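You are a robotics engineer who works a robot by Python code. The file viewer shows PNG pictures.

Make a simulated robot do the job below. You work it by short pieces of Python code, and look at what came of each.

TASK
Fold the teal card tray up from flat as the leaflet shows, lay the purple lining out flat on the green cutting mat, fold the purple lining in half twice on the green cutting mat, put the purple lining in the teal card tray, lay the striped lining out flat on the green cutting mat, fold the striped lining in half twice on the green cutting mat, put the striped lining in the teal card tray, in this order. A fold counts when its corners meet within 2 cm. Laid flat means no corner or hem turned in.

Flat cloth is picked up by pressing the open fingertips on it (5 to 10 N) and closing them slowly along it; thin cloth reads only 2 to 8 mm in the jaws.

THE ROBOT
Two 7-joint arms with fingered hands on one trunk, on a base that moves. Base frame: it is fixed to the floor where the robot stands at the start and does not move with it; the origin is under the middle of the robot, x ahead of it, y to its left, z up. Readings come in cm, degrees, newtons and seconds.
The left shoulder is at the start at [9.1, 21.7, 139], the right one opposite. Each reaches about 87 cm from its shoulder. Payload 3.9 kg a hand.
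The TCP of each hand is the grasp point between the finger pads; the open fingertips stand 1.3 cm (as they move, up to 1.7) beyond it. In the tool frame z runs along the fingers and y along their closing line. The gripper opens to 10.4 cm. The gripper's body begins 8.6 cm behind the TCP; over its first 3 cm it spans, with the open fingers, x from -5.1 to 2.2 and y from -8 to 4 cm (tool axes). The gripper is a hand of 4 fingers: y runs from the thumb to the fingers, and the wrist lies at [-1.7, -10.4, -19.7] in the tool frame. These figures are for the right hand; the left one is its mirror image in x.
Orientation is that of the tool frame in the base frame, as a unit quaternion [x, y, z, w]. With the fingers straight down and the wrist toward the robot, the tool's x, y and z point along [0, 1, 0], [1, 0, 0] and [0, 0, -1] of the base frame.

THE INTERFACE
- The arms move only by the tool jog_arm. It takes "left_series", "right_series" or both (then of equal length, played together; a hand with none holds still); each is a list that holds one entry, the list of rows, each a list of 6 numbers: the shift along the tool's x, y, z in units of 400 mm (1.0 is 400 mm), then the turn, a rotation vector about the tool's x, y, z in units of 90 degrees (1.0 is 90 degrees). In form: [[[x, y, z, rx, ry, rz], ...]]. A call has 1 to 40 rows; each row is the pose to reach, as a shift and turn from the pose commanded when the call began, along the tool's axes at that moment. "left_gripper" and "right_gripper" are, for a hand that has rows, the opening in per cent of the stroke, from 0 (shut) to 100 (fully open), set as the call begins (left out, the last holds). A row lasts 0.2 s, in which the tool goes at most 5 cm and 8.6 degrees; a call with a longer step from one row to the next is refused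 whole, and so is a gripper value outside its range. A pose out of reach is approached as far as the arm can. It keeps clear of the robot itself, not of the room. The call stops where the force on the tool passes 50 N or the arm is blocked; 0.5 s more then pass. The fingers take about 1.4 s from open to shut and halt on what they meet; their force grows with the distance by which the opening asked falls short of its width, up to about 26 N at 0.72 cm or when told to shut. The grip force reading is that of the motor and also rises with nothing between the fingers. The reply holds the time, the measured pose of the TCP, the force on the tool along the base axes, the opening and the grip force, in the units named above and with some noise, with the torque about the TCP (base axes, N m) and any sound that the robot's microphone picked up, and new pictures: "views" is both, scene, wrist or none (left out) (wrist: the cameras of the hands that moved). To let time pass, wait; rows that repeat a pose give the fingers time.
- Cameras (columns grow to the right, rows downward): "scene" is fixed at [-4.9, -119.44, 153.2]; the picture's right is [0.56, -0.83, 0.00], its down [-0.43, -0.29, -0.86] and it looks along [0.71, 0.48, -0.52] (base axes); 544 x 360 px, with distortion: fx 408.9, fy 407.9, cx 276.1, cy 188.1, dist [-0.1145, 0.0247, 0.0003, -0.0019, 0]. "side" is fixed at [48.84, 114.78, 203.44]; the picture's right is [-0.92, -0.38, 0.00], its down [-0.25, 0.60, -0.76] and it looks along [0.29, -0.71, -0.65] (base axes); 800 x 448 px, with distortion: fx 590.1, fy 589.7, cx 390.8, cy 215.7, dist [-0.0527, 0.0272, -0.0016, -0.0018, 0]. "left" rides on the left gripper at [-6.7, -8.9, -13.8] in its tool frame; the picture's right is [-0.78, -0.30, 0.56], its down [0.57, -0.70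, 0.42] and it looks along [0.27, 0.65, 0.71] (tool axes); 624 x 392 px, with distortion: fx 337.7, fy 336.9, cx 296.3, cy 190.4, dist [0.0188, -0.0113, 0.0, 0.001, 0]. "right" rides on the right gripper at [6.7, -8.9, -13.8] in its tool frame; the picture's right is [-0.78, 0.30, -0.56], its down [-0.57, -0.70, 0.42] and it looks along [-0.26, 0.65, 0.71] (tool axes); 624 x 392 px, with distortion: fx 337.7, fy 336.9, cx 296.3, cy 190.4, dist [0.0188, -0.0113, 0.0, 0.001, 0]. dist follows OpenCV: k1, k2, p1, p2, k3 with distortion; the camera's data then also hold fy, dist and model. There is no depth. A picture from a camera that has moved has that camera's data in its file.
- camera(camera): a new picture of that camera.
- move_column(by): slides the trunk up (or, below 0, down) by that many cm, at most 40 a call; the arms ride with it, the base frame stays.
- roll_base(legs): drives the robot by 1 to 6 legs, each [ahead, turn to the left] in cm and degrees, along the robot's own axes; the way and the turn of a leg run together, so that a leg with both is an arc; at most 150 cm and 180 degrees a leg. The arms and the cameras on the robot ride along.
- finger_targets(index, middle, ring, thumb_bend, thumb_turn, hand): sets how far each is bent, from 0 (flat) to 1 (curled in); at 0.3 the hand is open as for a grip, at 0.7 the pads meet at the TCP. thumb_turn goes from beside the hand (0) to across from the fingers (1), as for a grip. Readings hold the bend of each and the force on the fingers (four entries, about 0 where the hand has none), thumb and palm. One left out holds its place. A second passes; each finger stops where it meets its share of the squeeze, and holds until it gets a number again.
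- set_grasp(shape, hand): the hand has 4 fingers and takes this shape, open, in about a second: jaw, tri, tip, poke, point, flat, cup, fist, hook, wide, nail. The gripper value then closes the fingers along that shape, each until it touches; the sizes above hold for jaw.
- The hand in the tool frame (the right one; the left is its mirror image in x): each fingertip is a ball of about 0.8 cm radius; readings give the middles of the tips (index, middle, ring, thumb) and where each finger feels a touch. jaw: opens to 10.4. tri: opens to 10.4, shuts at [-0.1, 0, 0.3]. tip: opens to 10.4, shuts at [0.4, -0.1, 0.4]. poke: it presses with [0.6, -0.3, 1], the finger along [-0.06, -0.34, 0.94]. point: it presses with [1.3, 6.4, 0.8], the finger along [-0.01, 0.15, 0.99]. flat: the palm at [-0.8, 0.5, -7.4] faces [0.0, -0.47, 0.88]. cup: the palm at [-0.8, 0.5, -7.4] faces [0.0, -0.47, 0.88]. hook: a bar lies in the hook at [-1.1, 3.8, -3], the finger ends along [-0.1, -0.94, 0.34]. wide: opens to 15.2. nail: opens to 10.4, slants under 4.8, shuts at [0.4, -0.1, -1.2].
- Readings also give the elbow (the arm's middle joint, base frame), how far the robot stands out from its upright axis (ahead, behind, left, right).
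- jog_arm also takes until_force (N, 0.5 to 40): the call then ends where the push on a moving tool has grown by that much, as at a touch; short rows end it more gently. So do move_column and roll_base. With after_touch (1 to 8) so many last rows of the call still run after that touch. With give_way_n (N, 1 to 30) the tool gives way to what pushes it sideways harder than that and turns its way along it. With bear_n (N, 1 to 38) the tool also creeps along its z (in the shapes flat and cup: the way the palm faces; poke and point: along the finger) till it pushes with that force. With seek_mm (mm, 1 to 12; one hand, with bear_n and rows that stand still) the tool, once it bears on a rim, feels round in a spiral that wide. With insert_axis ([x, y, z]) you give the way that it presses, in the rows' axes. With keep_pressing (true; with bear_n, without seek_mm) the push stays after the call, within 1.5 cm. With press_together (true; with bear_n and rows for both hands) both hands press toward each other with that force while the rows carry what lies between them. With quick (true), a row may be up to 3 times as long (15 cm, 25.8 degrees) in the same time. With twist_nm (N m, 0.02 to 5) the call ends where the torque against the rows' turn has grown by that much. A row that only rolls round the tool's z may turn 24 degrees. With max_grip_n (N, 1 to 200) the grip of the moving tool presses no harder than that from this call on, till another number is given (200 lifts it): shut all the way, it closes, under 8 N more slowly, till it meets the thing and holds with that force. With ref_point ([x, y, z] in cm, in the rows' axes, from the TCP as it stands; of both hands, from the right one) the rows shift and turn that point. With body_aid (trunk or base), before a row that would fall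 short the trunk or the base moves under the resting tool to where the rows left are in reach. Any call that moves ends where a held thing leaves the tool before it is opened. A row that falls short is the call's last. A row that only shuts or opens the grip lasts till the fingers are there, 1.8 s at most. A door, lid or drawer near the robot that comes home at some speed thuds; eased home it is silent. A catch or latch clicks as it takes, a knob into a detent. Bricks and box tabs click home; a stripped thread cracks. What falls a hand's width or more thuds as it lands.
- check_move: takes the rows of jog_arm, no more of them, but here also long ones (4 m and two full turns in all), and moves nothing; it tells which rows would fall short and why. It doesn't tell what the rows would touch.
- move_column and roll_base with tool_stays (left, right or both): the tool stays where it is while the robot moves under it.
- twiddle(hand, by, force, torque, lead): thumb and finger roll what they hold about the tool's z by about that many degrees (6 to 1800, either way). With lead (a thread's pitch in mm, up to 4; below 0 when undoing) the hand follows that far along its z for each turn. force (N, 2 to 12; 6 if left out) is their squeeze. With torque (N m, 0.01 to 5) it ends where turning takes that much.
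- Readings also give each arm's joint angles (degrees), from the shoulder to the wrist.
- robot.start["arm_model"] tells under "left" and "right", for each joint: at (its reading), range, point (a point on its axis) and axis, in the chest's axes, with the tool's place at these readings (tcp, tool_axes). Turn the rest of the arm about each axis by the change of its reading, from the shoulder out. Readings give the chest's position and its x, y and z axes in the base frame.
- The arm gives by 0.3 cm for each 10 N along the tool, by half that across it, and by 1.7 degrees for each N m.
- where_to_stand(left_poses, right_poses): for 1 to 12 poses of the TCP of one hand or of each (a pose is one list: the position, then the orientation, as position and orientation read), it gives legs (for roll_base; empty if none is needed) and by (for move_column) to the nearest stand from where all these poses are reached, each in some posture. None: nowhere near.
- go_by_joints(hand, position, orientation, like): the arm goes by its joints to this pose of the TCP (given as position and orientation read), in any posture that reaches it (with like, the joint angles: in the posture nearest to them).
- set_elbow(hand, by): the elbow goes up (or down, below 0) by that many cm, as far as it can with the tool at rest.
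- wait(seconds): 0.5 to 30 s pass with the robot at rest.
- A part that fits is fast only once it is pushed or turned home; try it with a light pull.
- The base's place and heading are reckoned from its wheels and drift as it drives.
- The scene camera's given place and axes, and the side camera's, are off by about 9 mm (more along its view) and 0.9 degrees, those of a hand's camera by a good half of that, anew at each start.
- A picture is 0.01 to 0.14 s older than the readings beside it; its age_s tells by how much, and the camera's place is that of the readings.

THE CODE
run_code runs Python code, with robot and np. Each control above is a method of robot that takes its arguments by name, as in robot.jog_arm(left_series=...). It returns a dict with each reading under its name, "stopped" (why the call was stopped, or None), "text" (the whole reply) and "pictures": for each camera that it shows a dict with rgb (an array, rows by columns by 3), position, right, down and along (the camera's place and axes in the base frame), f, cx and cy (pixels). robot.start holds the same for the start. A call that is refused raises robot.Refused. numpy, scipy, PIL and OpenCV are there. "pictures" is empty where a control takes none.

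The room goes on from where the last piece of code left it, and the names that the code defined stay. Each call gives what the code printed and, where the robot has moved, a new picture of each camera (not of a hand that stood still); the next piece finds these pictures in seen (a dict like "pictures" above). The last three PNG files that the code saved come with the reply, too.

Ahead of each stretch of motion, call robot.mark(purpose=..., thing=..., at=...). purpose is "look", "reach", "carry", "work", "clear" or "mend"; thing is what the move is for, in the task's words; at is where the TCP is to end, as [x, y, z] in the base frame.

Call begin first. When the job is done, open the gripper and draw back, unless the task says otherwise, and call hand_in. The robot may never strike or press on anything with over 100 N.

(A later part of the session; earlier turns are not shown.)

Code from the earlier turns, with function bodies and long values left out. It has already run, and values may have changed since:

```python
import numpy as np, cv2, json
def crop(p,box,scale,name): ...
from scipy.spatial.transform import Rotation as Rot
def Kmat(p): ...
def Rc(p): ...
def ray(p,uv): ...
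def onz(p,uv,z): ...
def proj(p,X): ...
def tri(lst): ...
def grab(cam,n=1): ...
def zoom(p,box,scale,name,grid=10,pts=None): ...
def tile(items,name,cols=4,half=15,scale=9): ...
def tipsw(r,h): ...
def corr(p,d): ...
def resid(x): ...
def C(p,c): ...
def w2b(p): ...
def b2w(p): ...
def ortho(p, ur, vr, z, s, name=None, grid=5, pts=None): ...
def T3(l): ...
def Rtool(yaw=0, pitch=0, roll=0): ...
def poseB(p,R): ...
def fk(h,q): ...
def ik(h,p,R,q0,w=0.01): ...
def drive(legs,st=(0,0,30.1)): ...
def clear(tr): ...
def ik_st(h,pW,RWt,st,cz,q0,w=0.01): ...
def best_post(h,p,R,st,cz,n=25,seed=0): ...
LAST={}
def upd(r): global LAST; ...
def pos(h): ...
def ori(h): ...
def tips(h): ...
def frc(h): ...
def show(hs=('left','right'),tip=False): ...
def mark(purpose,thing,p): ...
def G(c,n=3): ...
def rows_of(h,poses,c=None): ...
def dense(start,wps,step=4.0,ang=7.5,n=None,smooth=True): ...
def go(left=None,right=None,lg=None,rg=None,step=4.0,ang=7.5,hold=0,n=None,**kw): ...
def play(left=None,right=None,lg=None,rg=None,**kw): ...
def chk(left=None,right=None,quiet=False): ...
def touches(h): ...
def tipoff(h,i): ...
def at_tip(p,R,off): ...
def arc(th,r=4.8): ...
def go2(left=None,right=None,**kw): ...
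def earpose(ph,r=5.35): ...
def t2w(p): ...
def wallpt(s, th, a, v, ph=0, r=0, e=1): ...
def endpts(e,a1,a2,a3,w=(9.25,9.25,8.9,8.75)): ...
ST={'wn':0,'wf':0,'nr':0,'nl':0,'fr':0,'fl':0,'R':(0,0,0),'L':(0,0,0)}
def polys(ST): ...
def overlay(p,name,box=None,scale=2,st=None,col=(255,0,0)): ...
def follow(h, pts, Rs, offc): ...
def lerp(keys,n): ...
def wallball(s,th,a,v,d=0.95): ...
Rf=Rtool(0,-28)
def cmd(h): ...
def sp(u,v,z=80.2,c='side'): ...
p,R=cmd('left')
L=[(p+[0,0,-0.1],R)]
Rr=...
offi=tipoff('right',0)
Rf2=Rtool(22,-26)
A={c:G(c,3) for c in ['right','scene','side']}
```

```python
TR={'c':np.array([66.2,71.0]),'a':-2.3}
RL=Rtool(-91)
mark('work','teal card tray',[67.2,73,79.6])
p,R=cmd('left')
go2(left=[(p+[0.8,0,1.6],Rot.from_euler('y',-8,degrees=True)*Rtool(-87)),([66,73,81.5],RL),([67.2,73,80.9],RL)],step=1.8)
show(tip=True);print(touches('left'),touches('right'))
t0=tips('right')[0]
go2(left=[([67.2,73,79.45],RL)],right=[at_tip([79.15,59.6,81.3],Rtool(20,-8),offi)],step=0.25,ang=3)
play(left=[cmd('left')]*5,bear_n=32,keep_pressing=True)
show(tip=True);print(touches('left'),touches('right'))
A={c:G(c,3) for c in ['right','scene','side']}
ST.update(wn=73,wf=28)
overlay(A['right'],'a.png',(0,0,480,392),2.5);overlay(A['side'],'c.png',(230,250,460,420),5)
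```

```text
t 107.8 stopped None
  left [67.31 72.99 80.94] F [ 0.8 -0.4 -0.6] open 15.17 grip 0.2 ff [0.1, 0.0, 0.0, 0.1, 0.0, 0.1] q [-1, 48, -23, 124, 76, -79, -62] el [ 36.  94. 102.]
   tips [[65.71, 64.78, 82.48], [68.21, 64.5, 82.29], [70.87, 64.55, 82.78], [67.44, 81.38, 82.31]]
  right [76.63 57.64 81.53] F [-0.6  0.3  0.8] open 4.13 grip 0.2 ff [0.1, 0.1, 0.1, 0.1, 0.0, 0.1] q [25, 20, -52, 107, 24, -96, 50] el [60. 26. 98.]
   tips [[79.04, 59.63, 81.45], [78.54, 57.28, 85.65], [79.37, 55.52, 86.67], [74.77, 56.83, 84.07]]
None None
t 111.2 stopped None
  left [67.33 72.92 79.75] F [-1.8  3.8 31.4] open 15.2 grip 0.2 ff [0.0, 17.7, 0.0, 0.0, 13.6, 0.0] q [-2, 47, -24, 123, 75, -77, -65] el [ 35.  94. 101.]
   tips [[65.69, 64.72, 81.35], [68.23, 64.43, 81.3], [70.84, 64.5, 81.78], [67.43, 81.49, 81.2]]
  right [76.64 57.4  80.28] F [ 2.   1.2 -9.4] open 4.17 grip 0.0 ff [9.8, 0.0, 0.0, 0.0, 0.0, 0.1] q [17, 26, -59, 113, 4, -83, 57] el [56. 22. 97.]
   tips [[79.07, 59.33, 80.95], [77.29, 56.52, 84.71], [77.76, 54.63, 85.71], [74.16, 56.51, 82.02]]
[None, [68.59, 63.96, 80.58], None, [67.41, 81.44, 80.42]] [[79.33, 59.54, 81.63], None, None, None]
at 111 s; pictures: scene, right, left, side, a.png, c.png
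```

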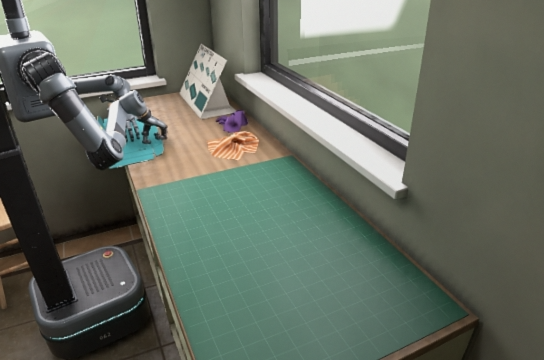

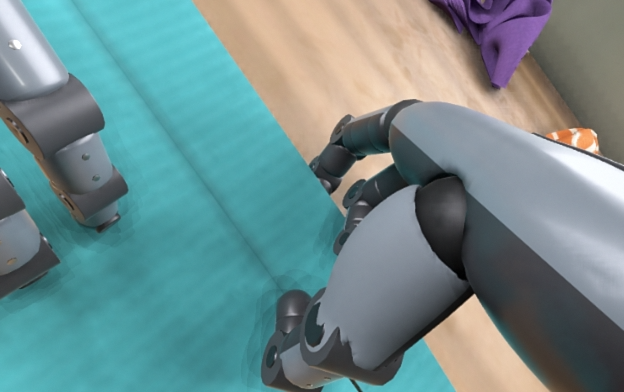

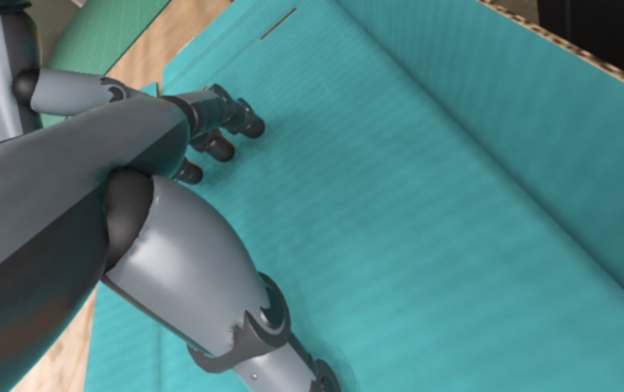

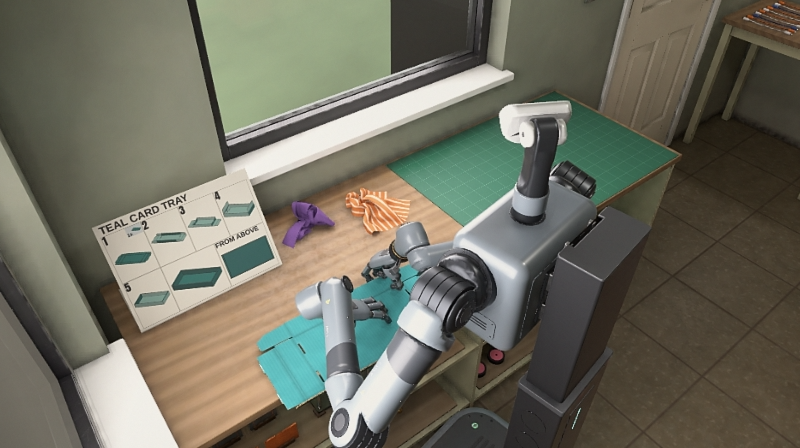

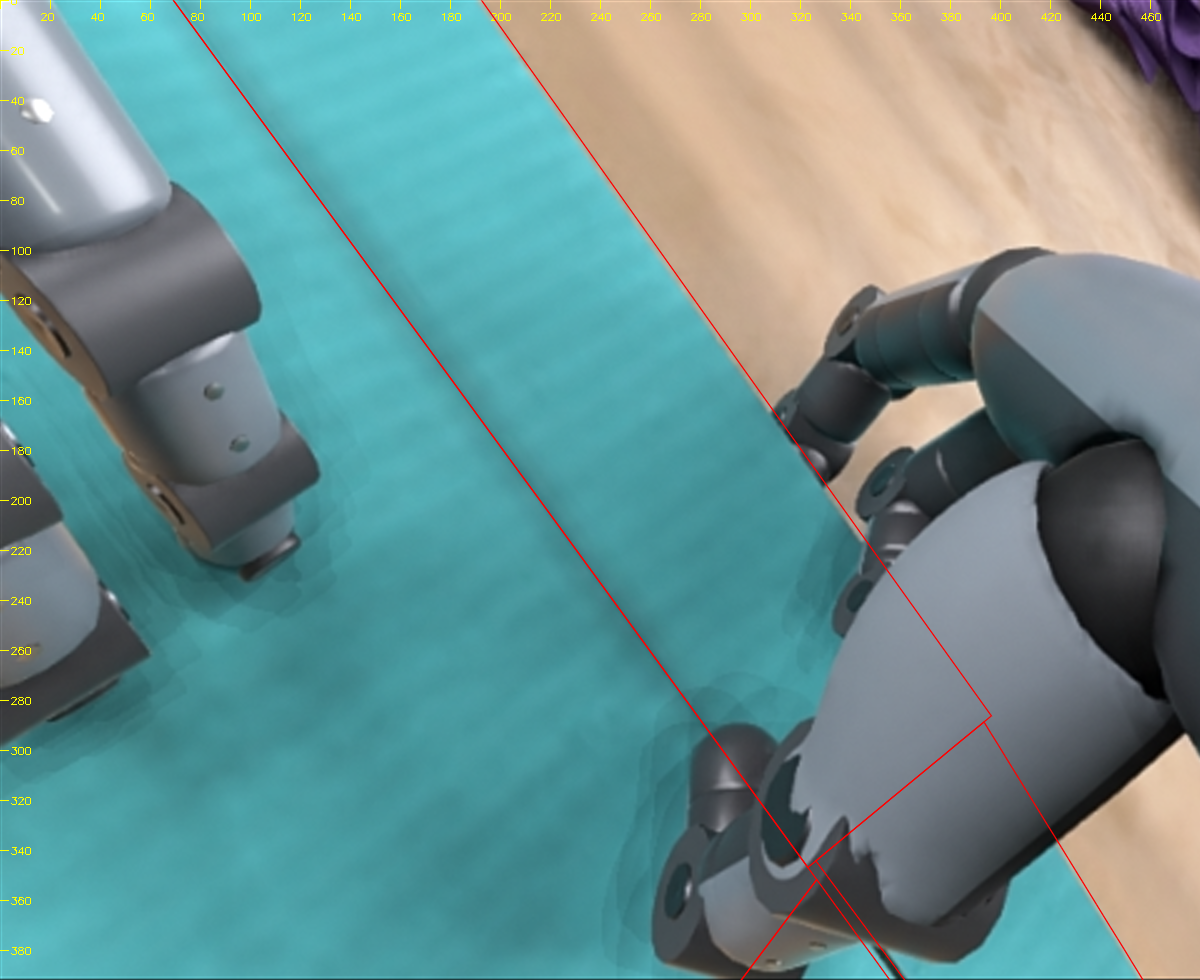

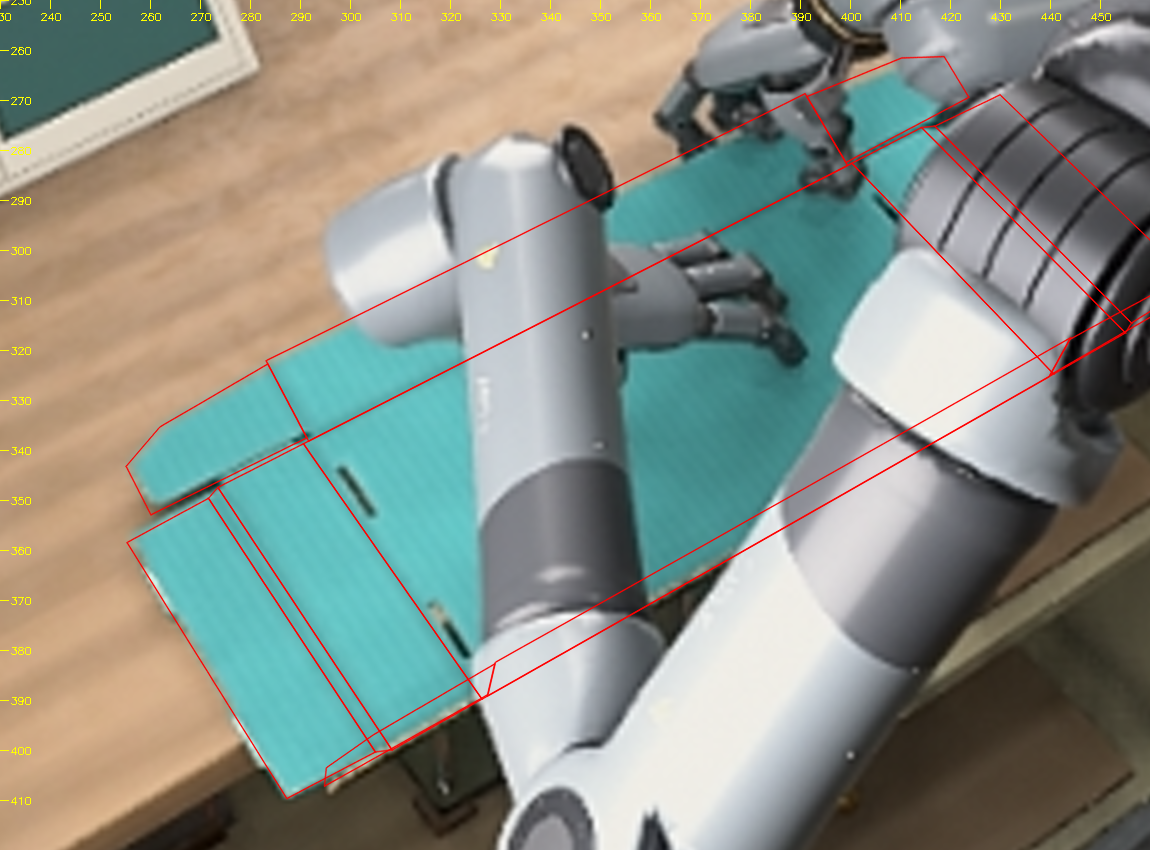

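```python
TR={'c':np.array([66.1,71.0]),'a':-2.3}
offi=tipoff('right',0)
play(left=[cmd('left')]*3,bear_n=36,keep_pressing=True)
path=[at_tip(wallball(1,t,a,-11.5)+[0,0,dz],Rtool(20,pt),offi) for t,a,pt,dz in ((30,4.2,-7,.3),(40,4.2,-6,.2),(55,4.2,-5,.1),(70,4.3,-4,0),(85,4.4,-3,0),(100,4.4,-2,0),(115,4.4,-1,0),(130,4.4,0,0),(140,4.4,0,0))]
mark('work','teal card tray',path[-1][0])
go2(right=path,step=0.6,hold=3)
show(tip=True);print(touches('left'),touches('right'))
pk=G('right',1);ps_=G('side',2)
upd(robot.wait(seconds=3));show(['right'])
ST.update(wn=73,wf=133)
overlay(pk,'a.png',(0,0,480,392),2.5);overlay(ps_,'c.png',(230,250,460,420),5)
```

```text
t 116.0 stopped None
  left [67.15 72.84 79.58] F [-2.3  2.  33.2] open 15.2 grip 0.2 ff [0.0, 18.6, 0.0, 0.1, 15.3, 0.0] q [-2, 47, -24, 123, 75, -77, -65] el [ 35.  94. 101.]
   tips [[65.47, 64.65, 81.19], [68.03, 64.41, 81.15], [70.61, 64.4, 81.63], [67.28, 81.41, 81.01]]
  right [70.15 57.6  82.95] F [ 6.3 -0.4  1.9] open 4.08 grip 0.1 ff [6.3, 0.0, 0.1, 0.1, 0.0, 0.0] q [10, 29, -68, 125, -14, -84, 65] el [52. 19. 96.]
   tips [[72.38, 59.39, 84.15], [70.16, 56.46, 87.36], [70.47, 54.51, 88.31], [67.44, 56.65, 84.27]]
[None, [67.61, 63.91, 80.33], None, [67.31, 81.35, 80.29]] [[71.78, 59.66, 83.41], None, None, None]
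t 119.0 stopped None
  right [70.07 57.55 83.06] F [ 4.1 -1.8  3.3] open 4.12 grip 0.1 ff [5.2, 0.0, 0.1, 0.0, 0.0, 0.0] q [10, 29, -68, 125, -14, -84, 65] el [52. 20. 96.]
at 119 s; pictures: scene, right, side, a.png, c.png
```

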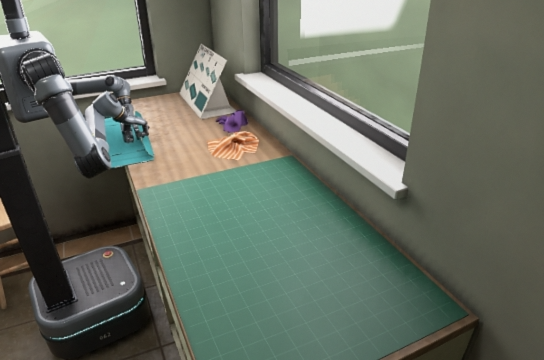

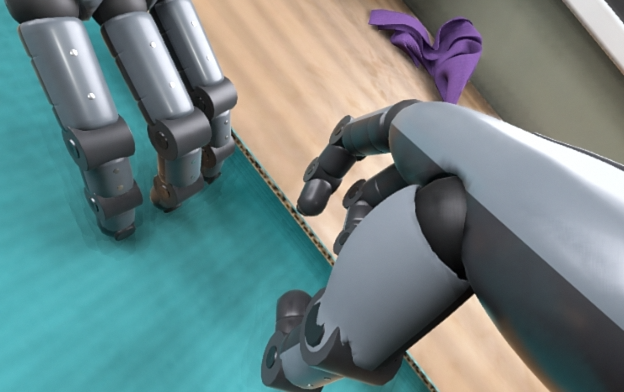

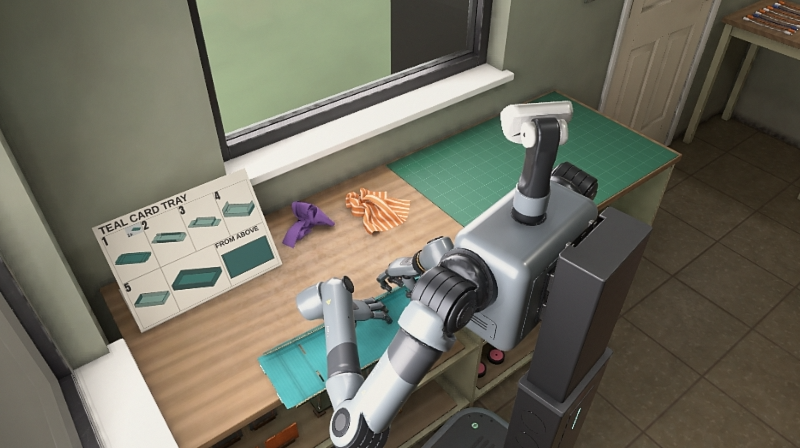

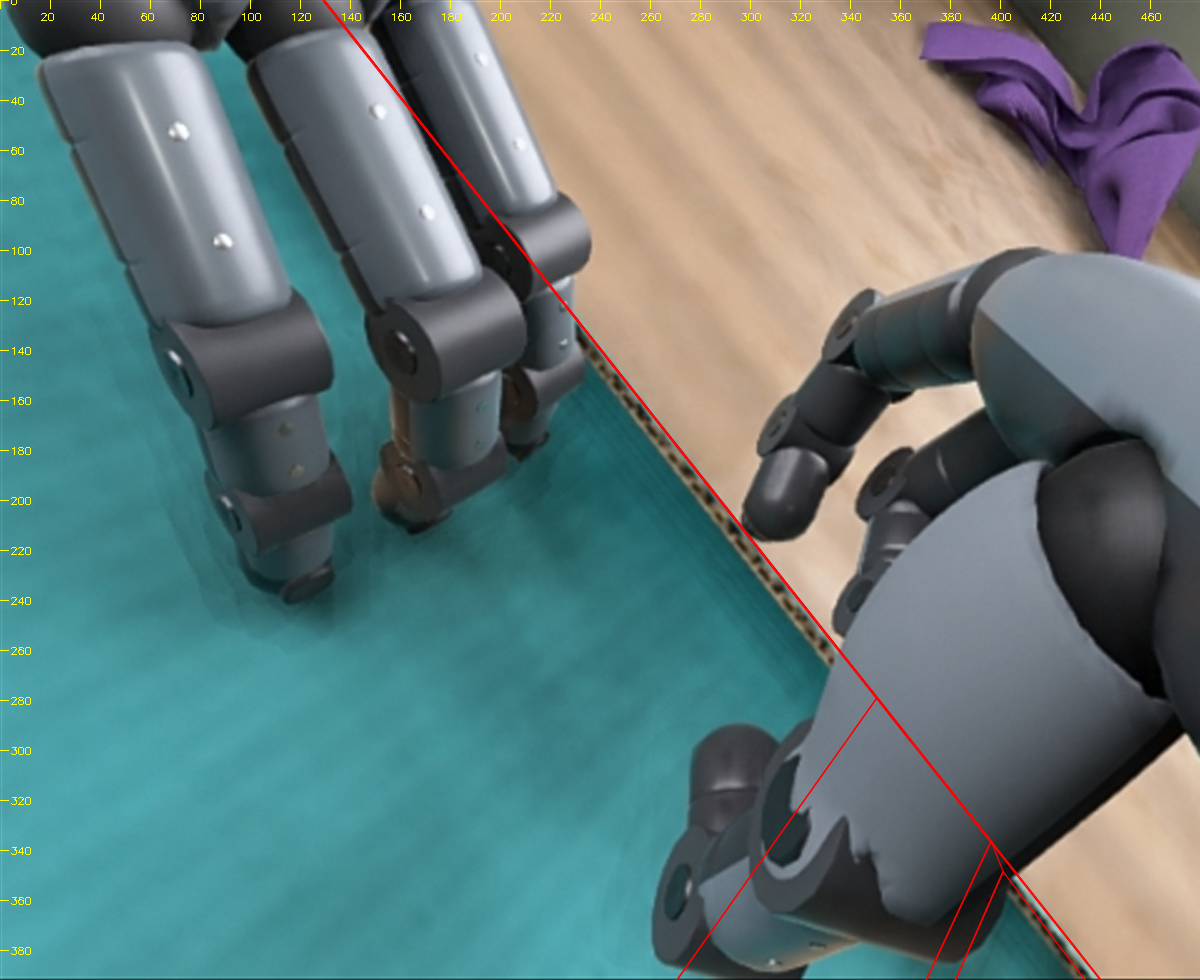

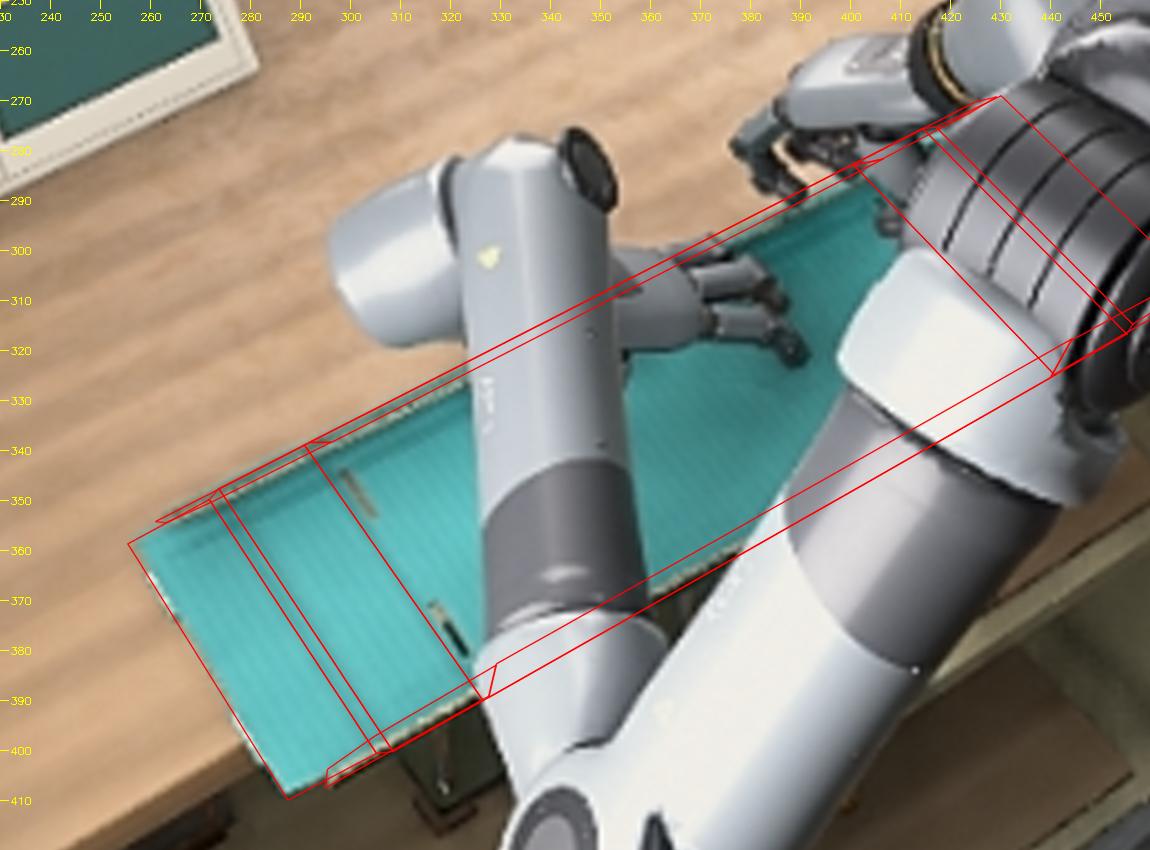

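```python
upd(robot.wait(seconds=5));show(['right']);print(touches('right'))
mark('clear','teal card tray',[75,57.5,83])
path=[at_tip(wallball(1,t,4.4,-11.5),Rtool(20,0),offi) for t in (120,100,80,66)]
go2(right=path,step=1.4,hold=1)
show(tip=True)
A={c:G(c,3) for c in ['right','scene','side','left']}
TR={'c':np.array([65.9,71.0]),'a':-2.3}
ST.update(wn=73,wf=75)
overlay(A['right'],'a.png',(0,0,480,392),2.5);overlay(A['side'],'c.png',(230,250,460,420),5);overlay(A['scene'],'b.png',(90,90,220,190),8)
```

```text
t 124.0 stopped None
  right [70.06 57.56 83.08] F [ 4.3 -1.4  3.2] open 4.14 grip 0.1 ff [5.5, 0.1, 0.0, 0.0, 0.0, 0.1] q [10, 29, -68, 125, -14, -84, 65] el [52. 20. 96.]
[[71.72, 59.61, 83.56], None, None, None]
t 125.4 stopped None
  left [67.14 72.8  79.6 ] F [-1.9  1.8 35.1] open 15.2 grip 0.0 ff [0.0, 19.9, 0.1, 0.0, 15.7, 0.0] q [-2, 47, -24, 123, 75, -77, -65] el [ 35.  94. 101.]
   tips [[65.47, 64.6, 81.2], [68.05, 64.41, 81.07], [70.62, 64.37, 81.65], [67.24, 81.37, 81.04]]
  right [75.   57.2  82.63] F [0.3 0.7 2.3] open 4.15 grip 0.1 ff [0.0, 1.9, 0.0, 0.1, 0.0, 0.0] q [14, 29, -63, 120, -7, -81, 62] el [55. 20. 97.]
   tips [[77.26, 59.03, 83.79], [75.1, 56.07, 87.25], [75.38, 54.15, 88.02], [72.31, 56.24, 83.97]]
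at 125 s; pictures: scene, right, side, a.png, c.png, b.png
```

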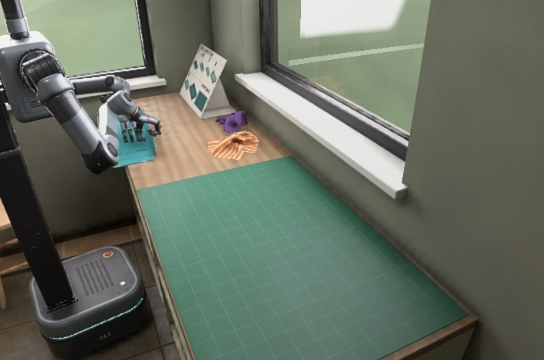

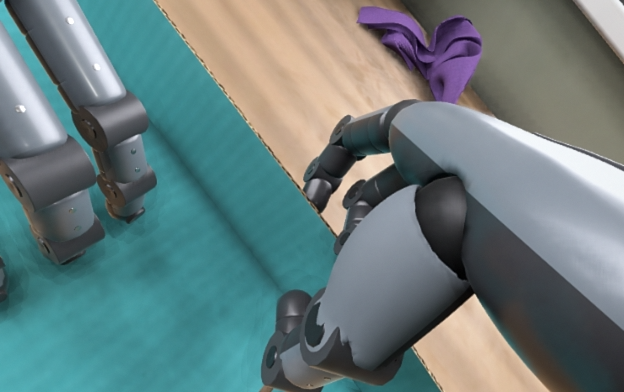

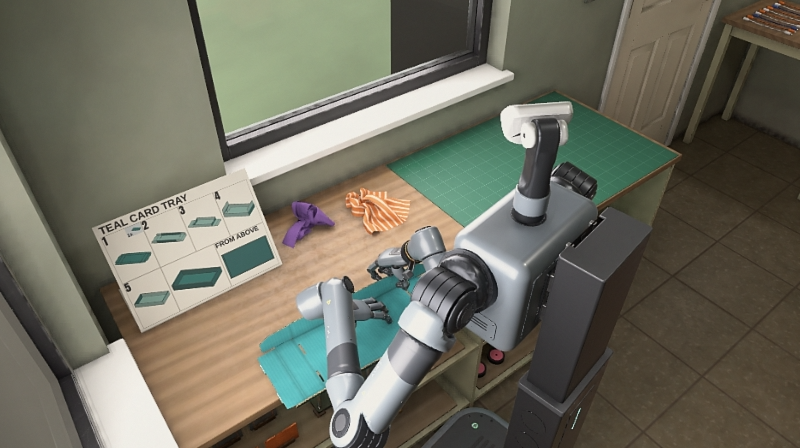

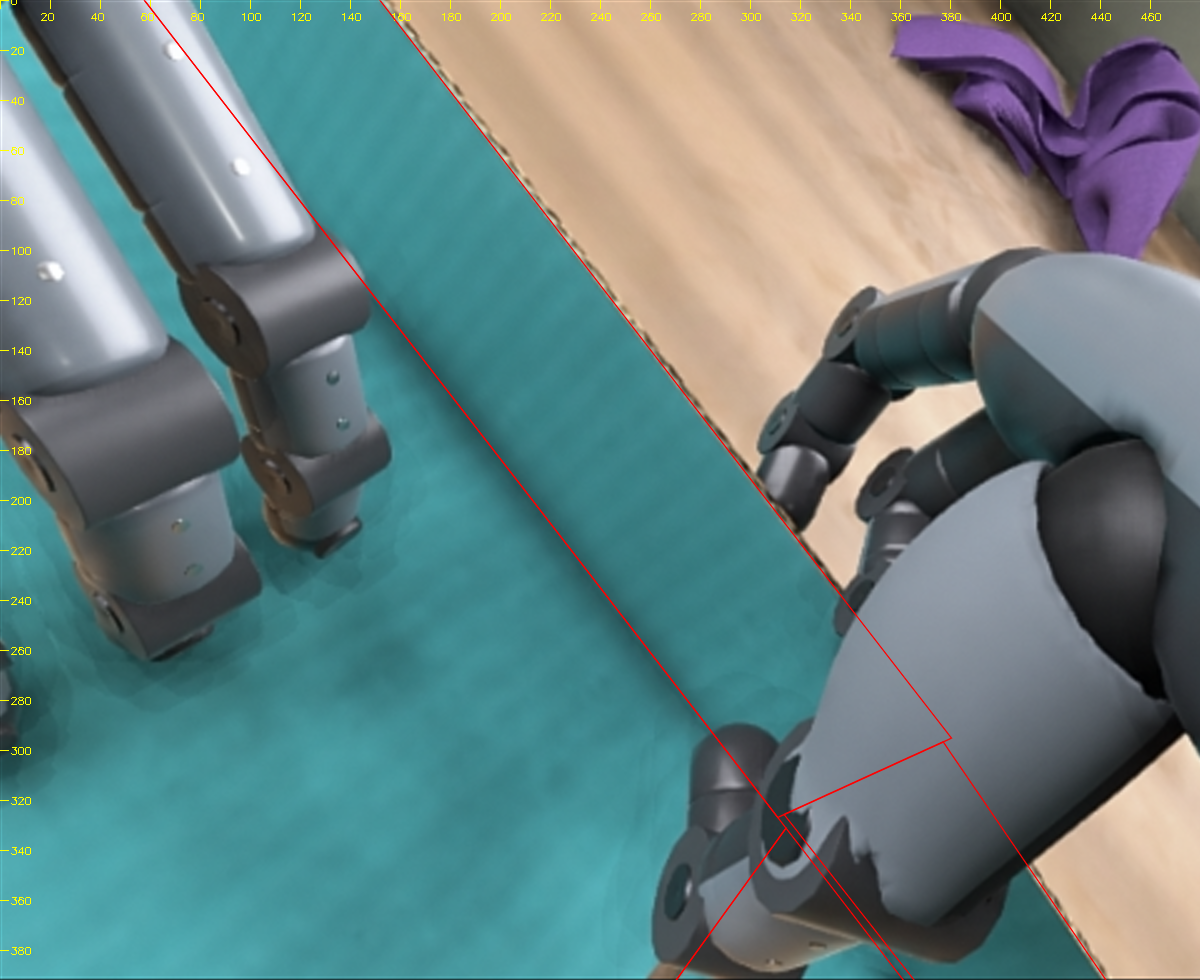

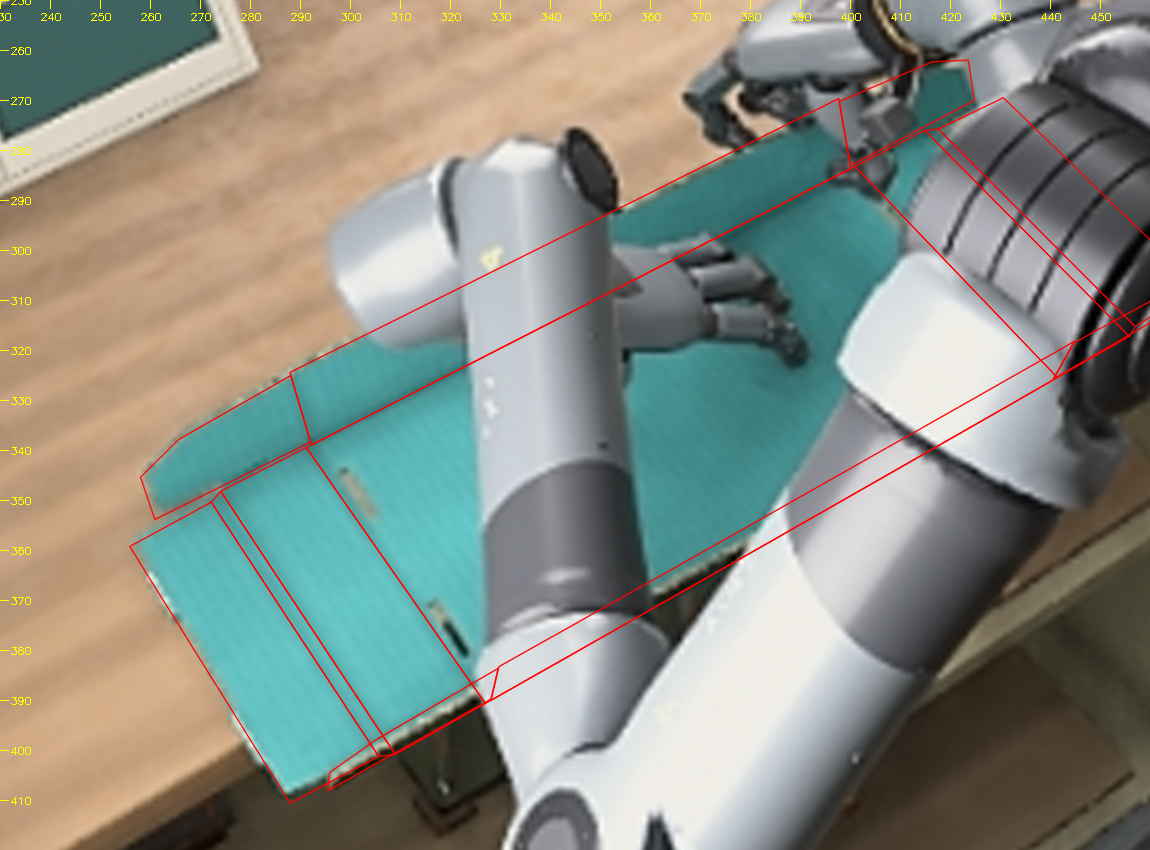

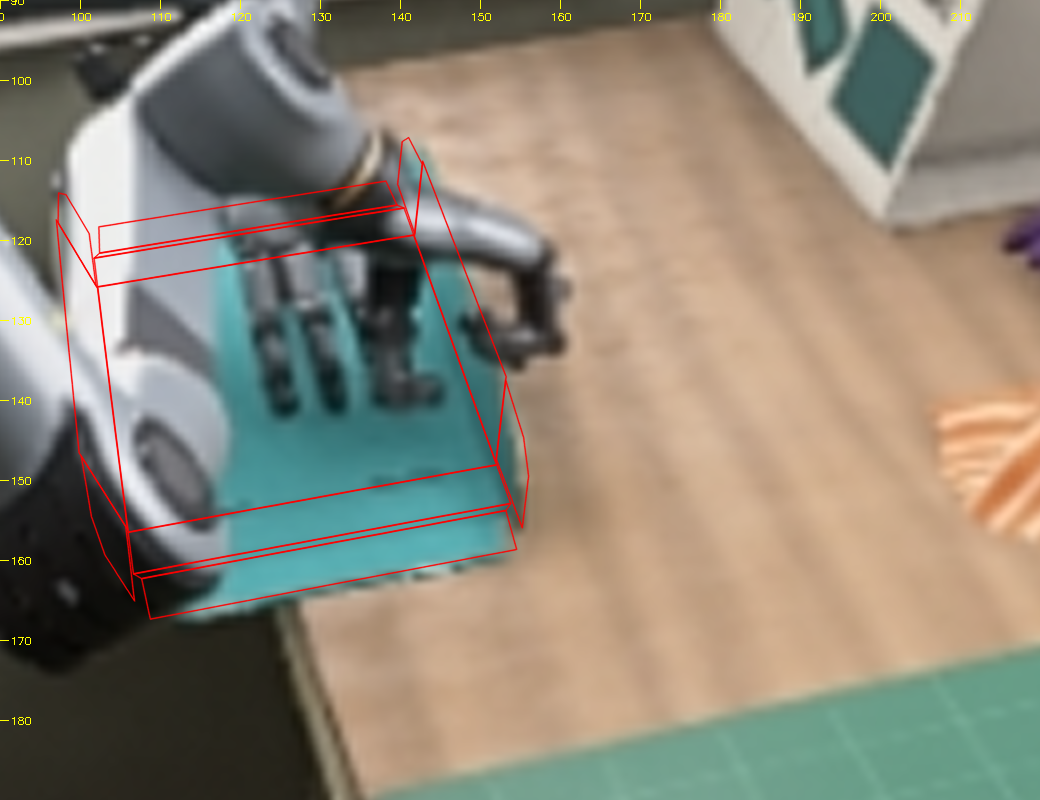

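```python
mark('reach','teal card tray',[78,47,84])
p,R=cmd('left');RL=Rtool(-91)
go2(left=[([67.2,72.8,80.6],RL),([66.6,75,81],RL),([66.2,77.5,80.6],RL)],right=[at_tip([77.6,59,87.5],Rtool(25,0),offi),at_tip([79,49,88.5],Rtool(60,8),offi)],step=2.0)
upd(robot.move_column(by=12,tool_stays='both'));print(LAST['stopped'])
upd(robot.set_grasp(shape='poke',hand='right'))
play(left=dense(cmd('left'),[([66.2,77.5,79.8],RL)],0.5)+[([66.2,77.5,79.8],RL)]*4,bear_n=15,keep_pressing=True)
show(tip=True);print(LAST['right_fingertips'],LAST['right_bend'],LAST['chest position'])
A={c:G(c,3) for c in ['right','scene','side','left']}
ortho(A['side'],(50,90),(38,102),80.2,18,'a.png',2)
zoom(A['scene'],(90,90,220,190),8,'b.png')
overlay(A['right'],'c.png')
```

```text
None
t 132.7 stopped None
  left [66.23 77.44 79.53] F [-0.7  3.2 14.7] open 15.2 grip 0.0 ff [0.0, 8.5, 0.0, 0.1, 6.9, 0.0] q [-2, 43, -28, 102, 75, -70, -83] el [ 35.  93. 112.]
   tips [[64.6, 69.23, 81.1], [67.22, 68.89, 81.1], [69.76, 69.0, 81.48], [66.35, 85.86, 80.98]]
  right [78.73 46.19 86.6 ] F [0.2 0.7 0.3] open 0.0 grip 0.1 ff [0.1, 0.0, 0.0, 0.1, 0.0, 0.0] q [9, 57, -56, 116, 30, -28, 12] el [ 54.   8. 116.]
   tips [[78.14, 46.67, 86.32], [79.19, 44.84, 91.04], [80.69, 43.42, 91.85], [77.64, 45.67, 90.51]]
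[[0.75, 0.08, 0.29], [-1.07, -0.34, -4.53], [-3.08, -0.71, -5.4], [0.68, -0.47, -4.01]] [0.71, 0.93, 0.95, 1.0, 1.0] [54.13, 26.98, 133.78]
at 133 s; pictures: scene, right, left, side, a.png, b.png, c.png
```

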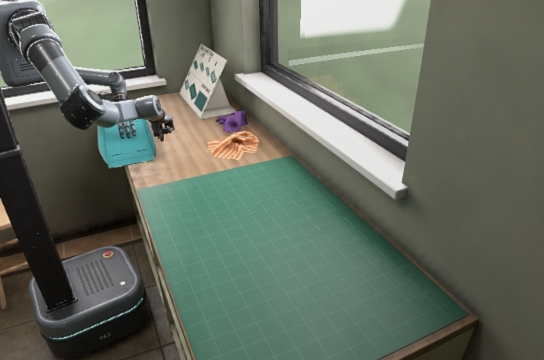

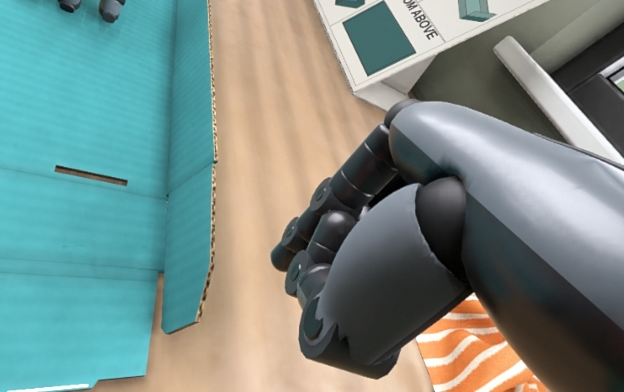

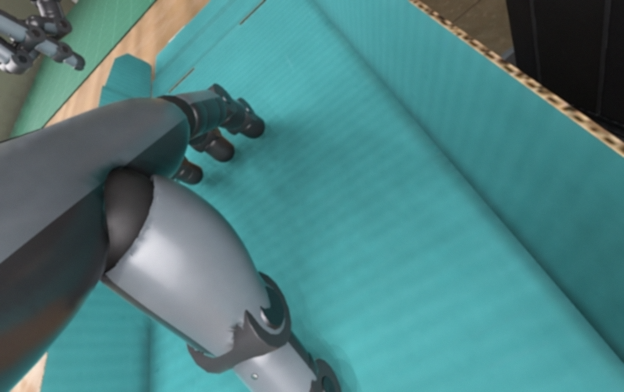

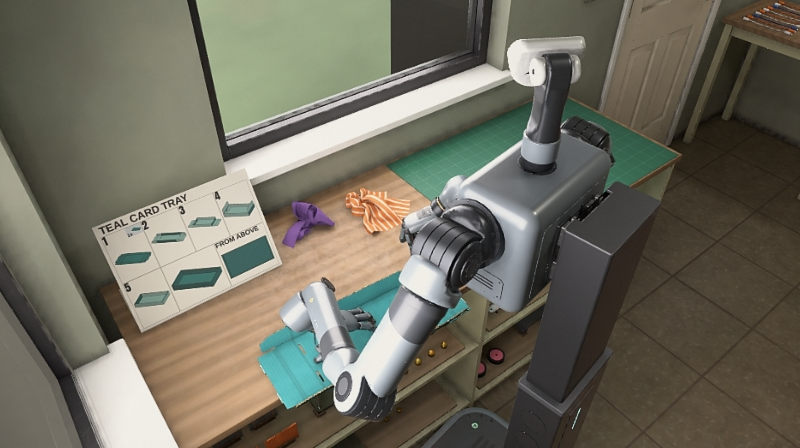

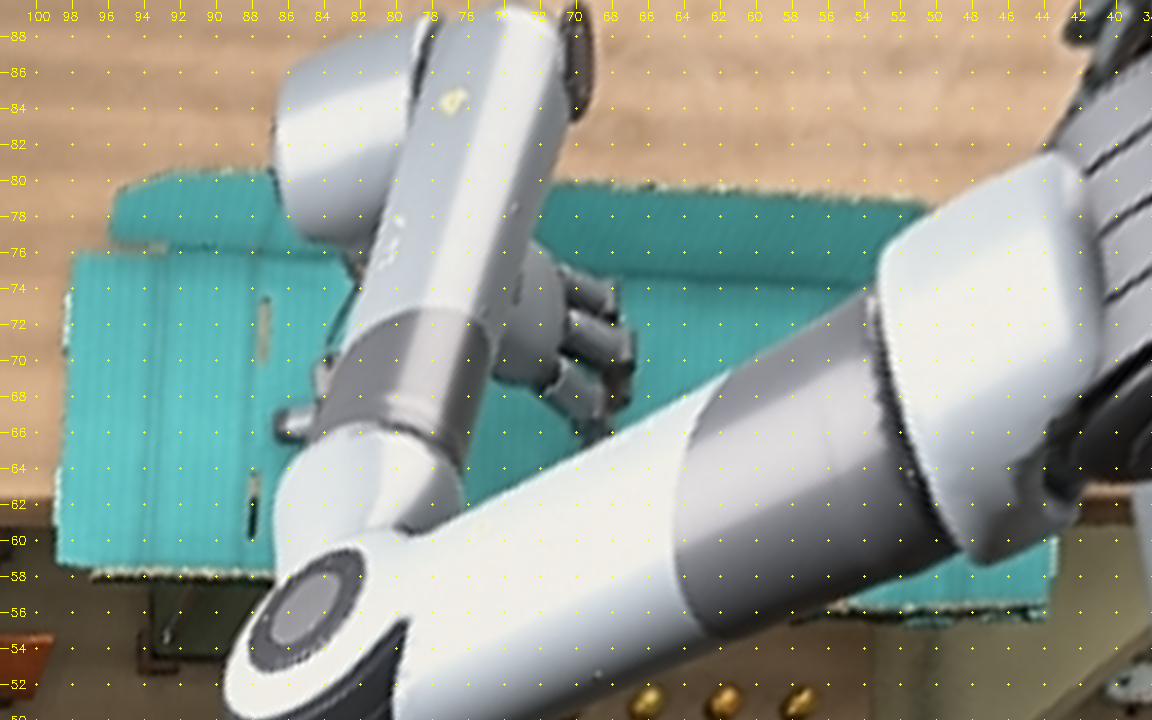

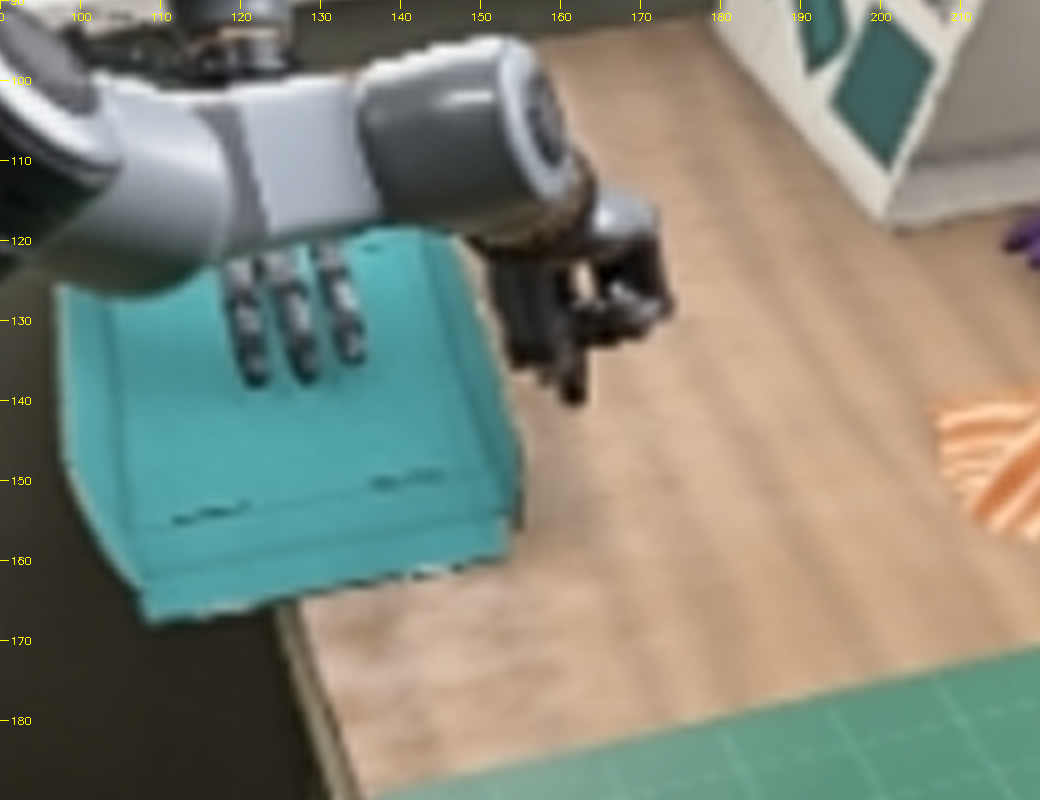

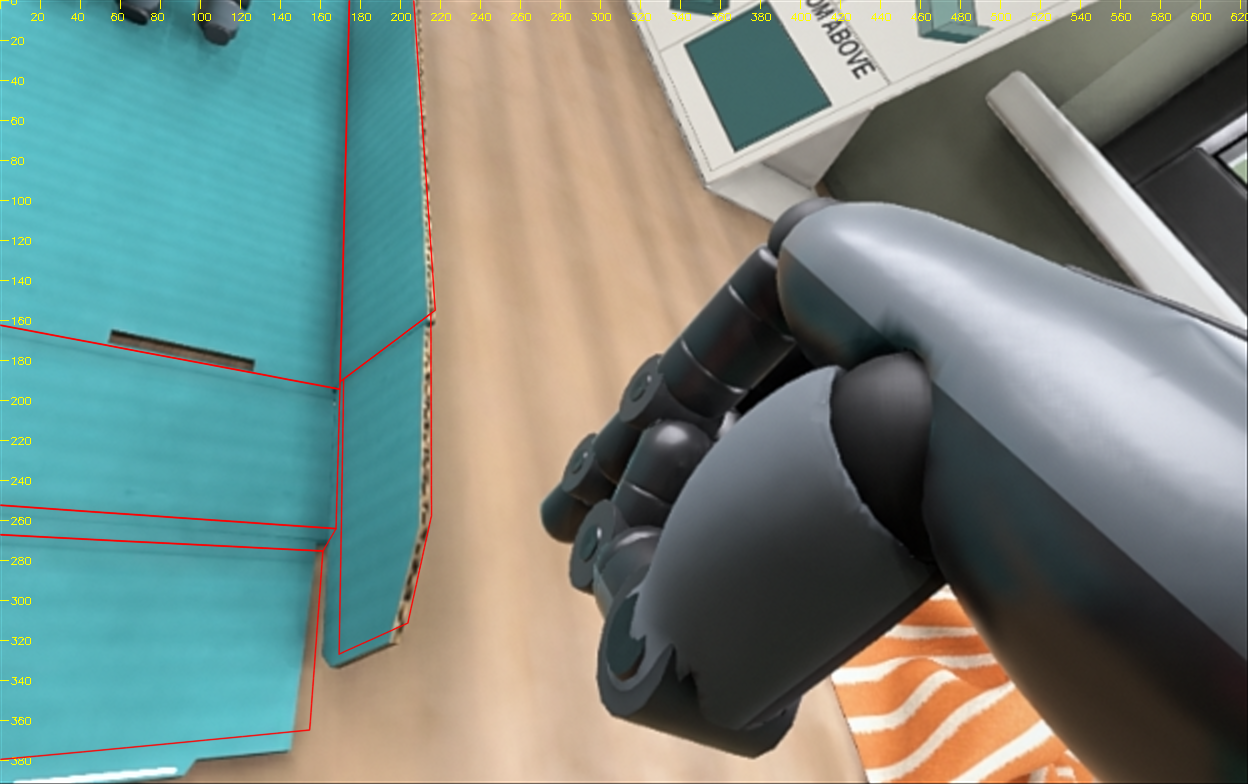

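```python
TR={'c':np.array([65.8,70.8]),'a':-2.8}
def earball(s,e,th,ph,a=3.3,r=6.0,d=0.95):
    t,f=np.radians(th),np.radians(ph);n=np.array([-s*np.sin(t),0,np.cos(t)])
    m=np.cos(f)*n-np.sin(f)*np.array([0,e,0])
    return t2w(wallpt(s,th,a,e*17.1,ph,r,e)-d*m)
offp=tipoff('right',0)
def earpath(s,e,off,Rof):
    P=[at_tip(earball(s,e,73,0,d=1.7)+[0,0,.3],Rof(0),off)]
    P+=[at_tip(earball(s,e,th,ph),Rof(ph),off) for th,ph in ((76,0),(78,20),(78,40),(76,60),(75,80),(73,100),(71,120),(70,139))]
    Q=[at_tip(earball(s,e,73,ph),Rof(ph),off) for ph in (115,90,62)]
    return P,Q
P1,Q1=earpath(1,-1,offp,lambda ph:Rtool(60+ph*0.2,0))
P2,Q2=earpath(-1,-1,offp,lambda ph:Rtool(80+ph*0.1,0))
over=[at_tip(earball(1,-1,73,55)+[0,-.5,2.2],Rtool(75),offp),at_tip(earball(-1,-1,73,0,d=1.7)+[.5,0,3.2],Rtool(80),offp)]
print(np.round([p for p,R in P1+Q1+over+P2+Q2],1))
chk(right=P1+Q1+over+P2+Q2)
mark('work','teal card tray',P1[-1][0])
go2(right=P1,step=1.2,hold=2)
show(['right'],tip=True);print(touches('right'))
pk=G('right',1)
go2(right=Q1+over[:1],step=2.2)
A={c:G(c,2) for c in ['right','scene','left']}
ST.update(wn=73,wf=71,fr=135);overlay(pk,'a.png')
ST.update(wn=73,wf=73,fr=73);overlay(A['right'],'b.png');overlay(A['scene'],'c.png',(90,90,220,190),8)
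```

```text
[[77.1 46.7 83.4]
 [76.2 46.7 83.4]
 [74.1 46.9 83.9]
 [72.2 47.8 84.3]
 [70.9 49.3 84.8]
 [70.1 51.3 85.1]
 [70.1 53.4 85.4]
 [70.8 55.5 85.4]
 [71.9 57.2 85.1]
 [70.4 55.  85.3]
 [70.1 52.3 85.4]
 [71.  49.5 85. ]
 [71.5 48.4 87.1]
 [54.1 48.1 86.3]
 [53.6 48.1 83.4]
 [54.4 48.1 83.4]
 [56.6 48.  83.9]
 [58.6 48.7 84.3]
 [60.1 50.  84.8]
 [61.1 51.9 85.1]
 [61.3 54.  85.4]
 [60.9 56.1 85.4]
 [59.9 57.9 85.1]
 [61.2 55.6 85.3]
 [61.2 52.9 85.4]
 [60.  50.2 85. ]]
every row is in reach
t 137.7 stopped None
  right [71.85 57.2  85.25] F [-1.7  0.5 -0.7] open 0.0 grip 0.1 ff [0.4, 0.0, 0.0, 0.0, 0.0, 0.0] q [28, 44, -73, 112, 44, -41, -7] el [ 61.  15. 115.]
   tips [[71.12, 57.34, 84.91], [72.89, 56.81, 89.78], [74.88, 56.36, 90.66], [71.14, 56.75, 89.26]]
[[71.52, 58.16, 84.85], None, None, None]
at 139 s; pictures: scene, right, side, a.png, b.png, c.png
```

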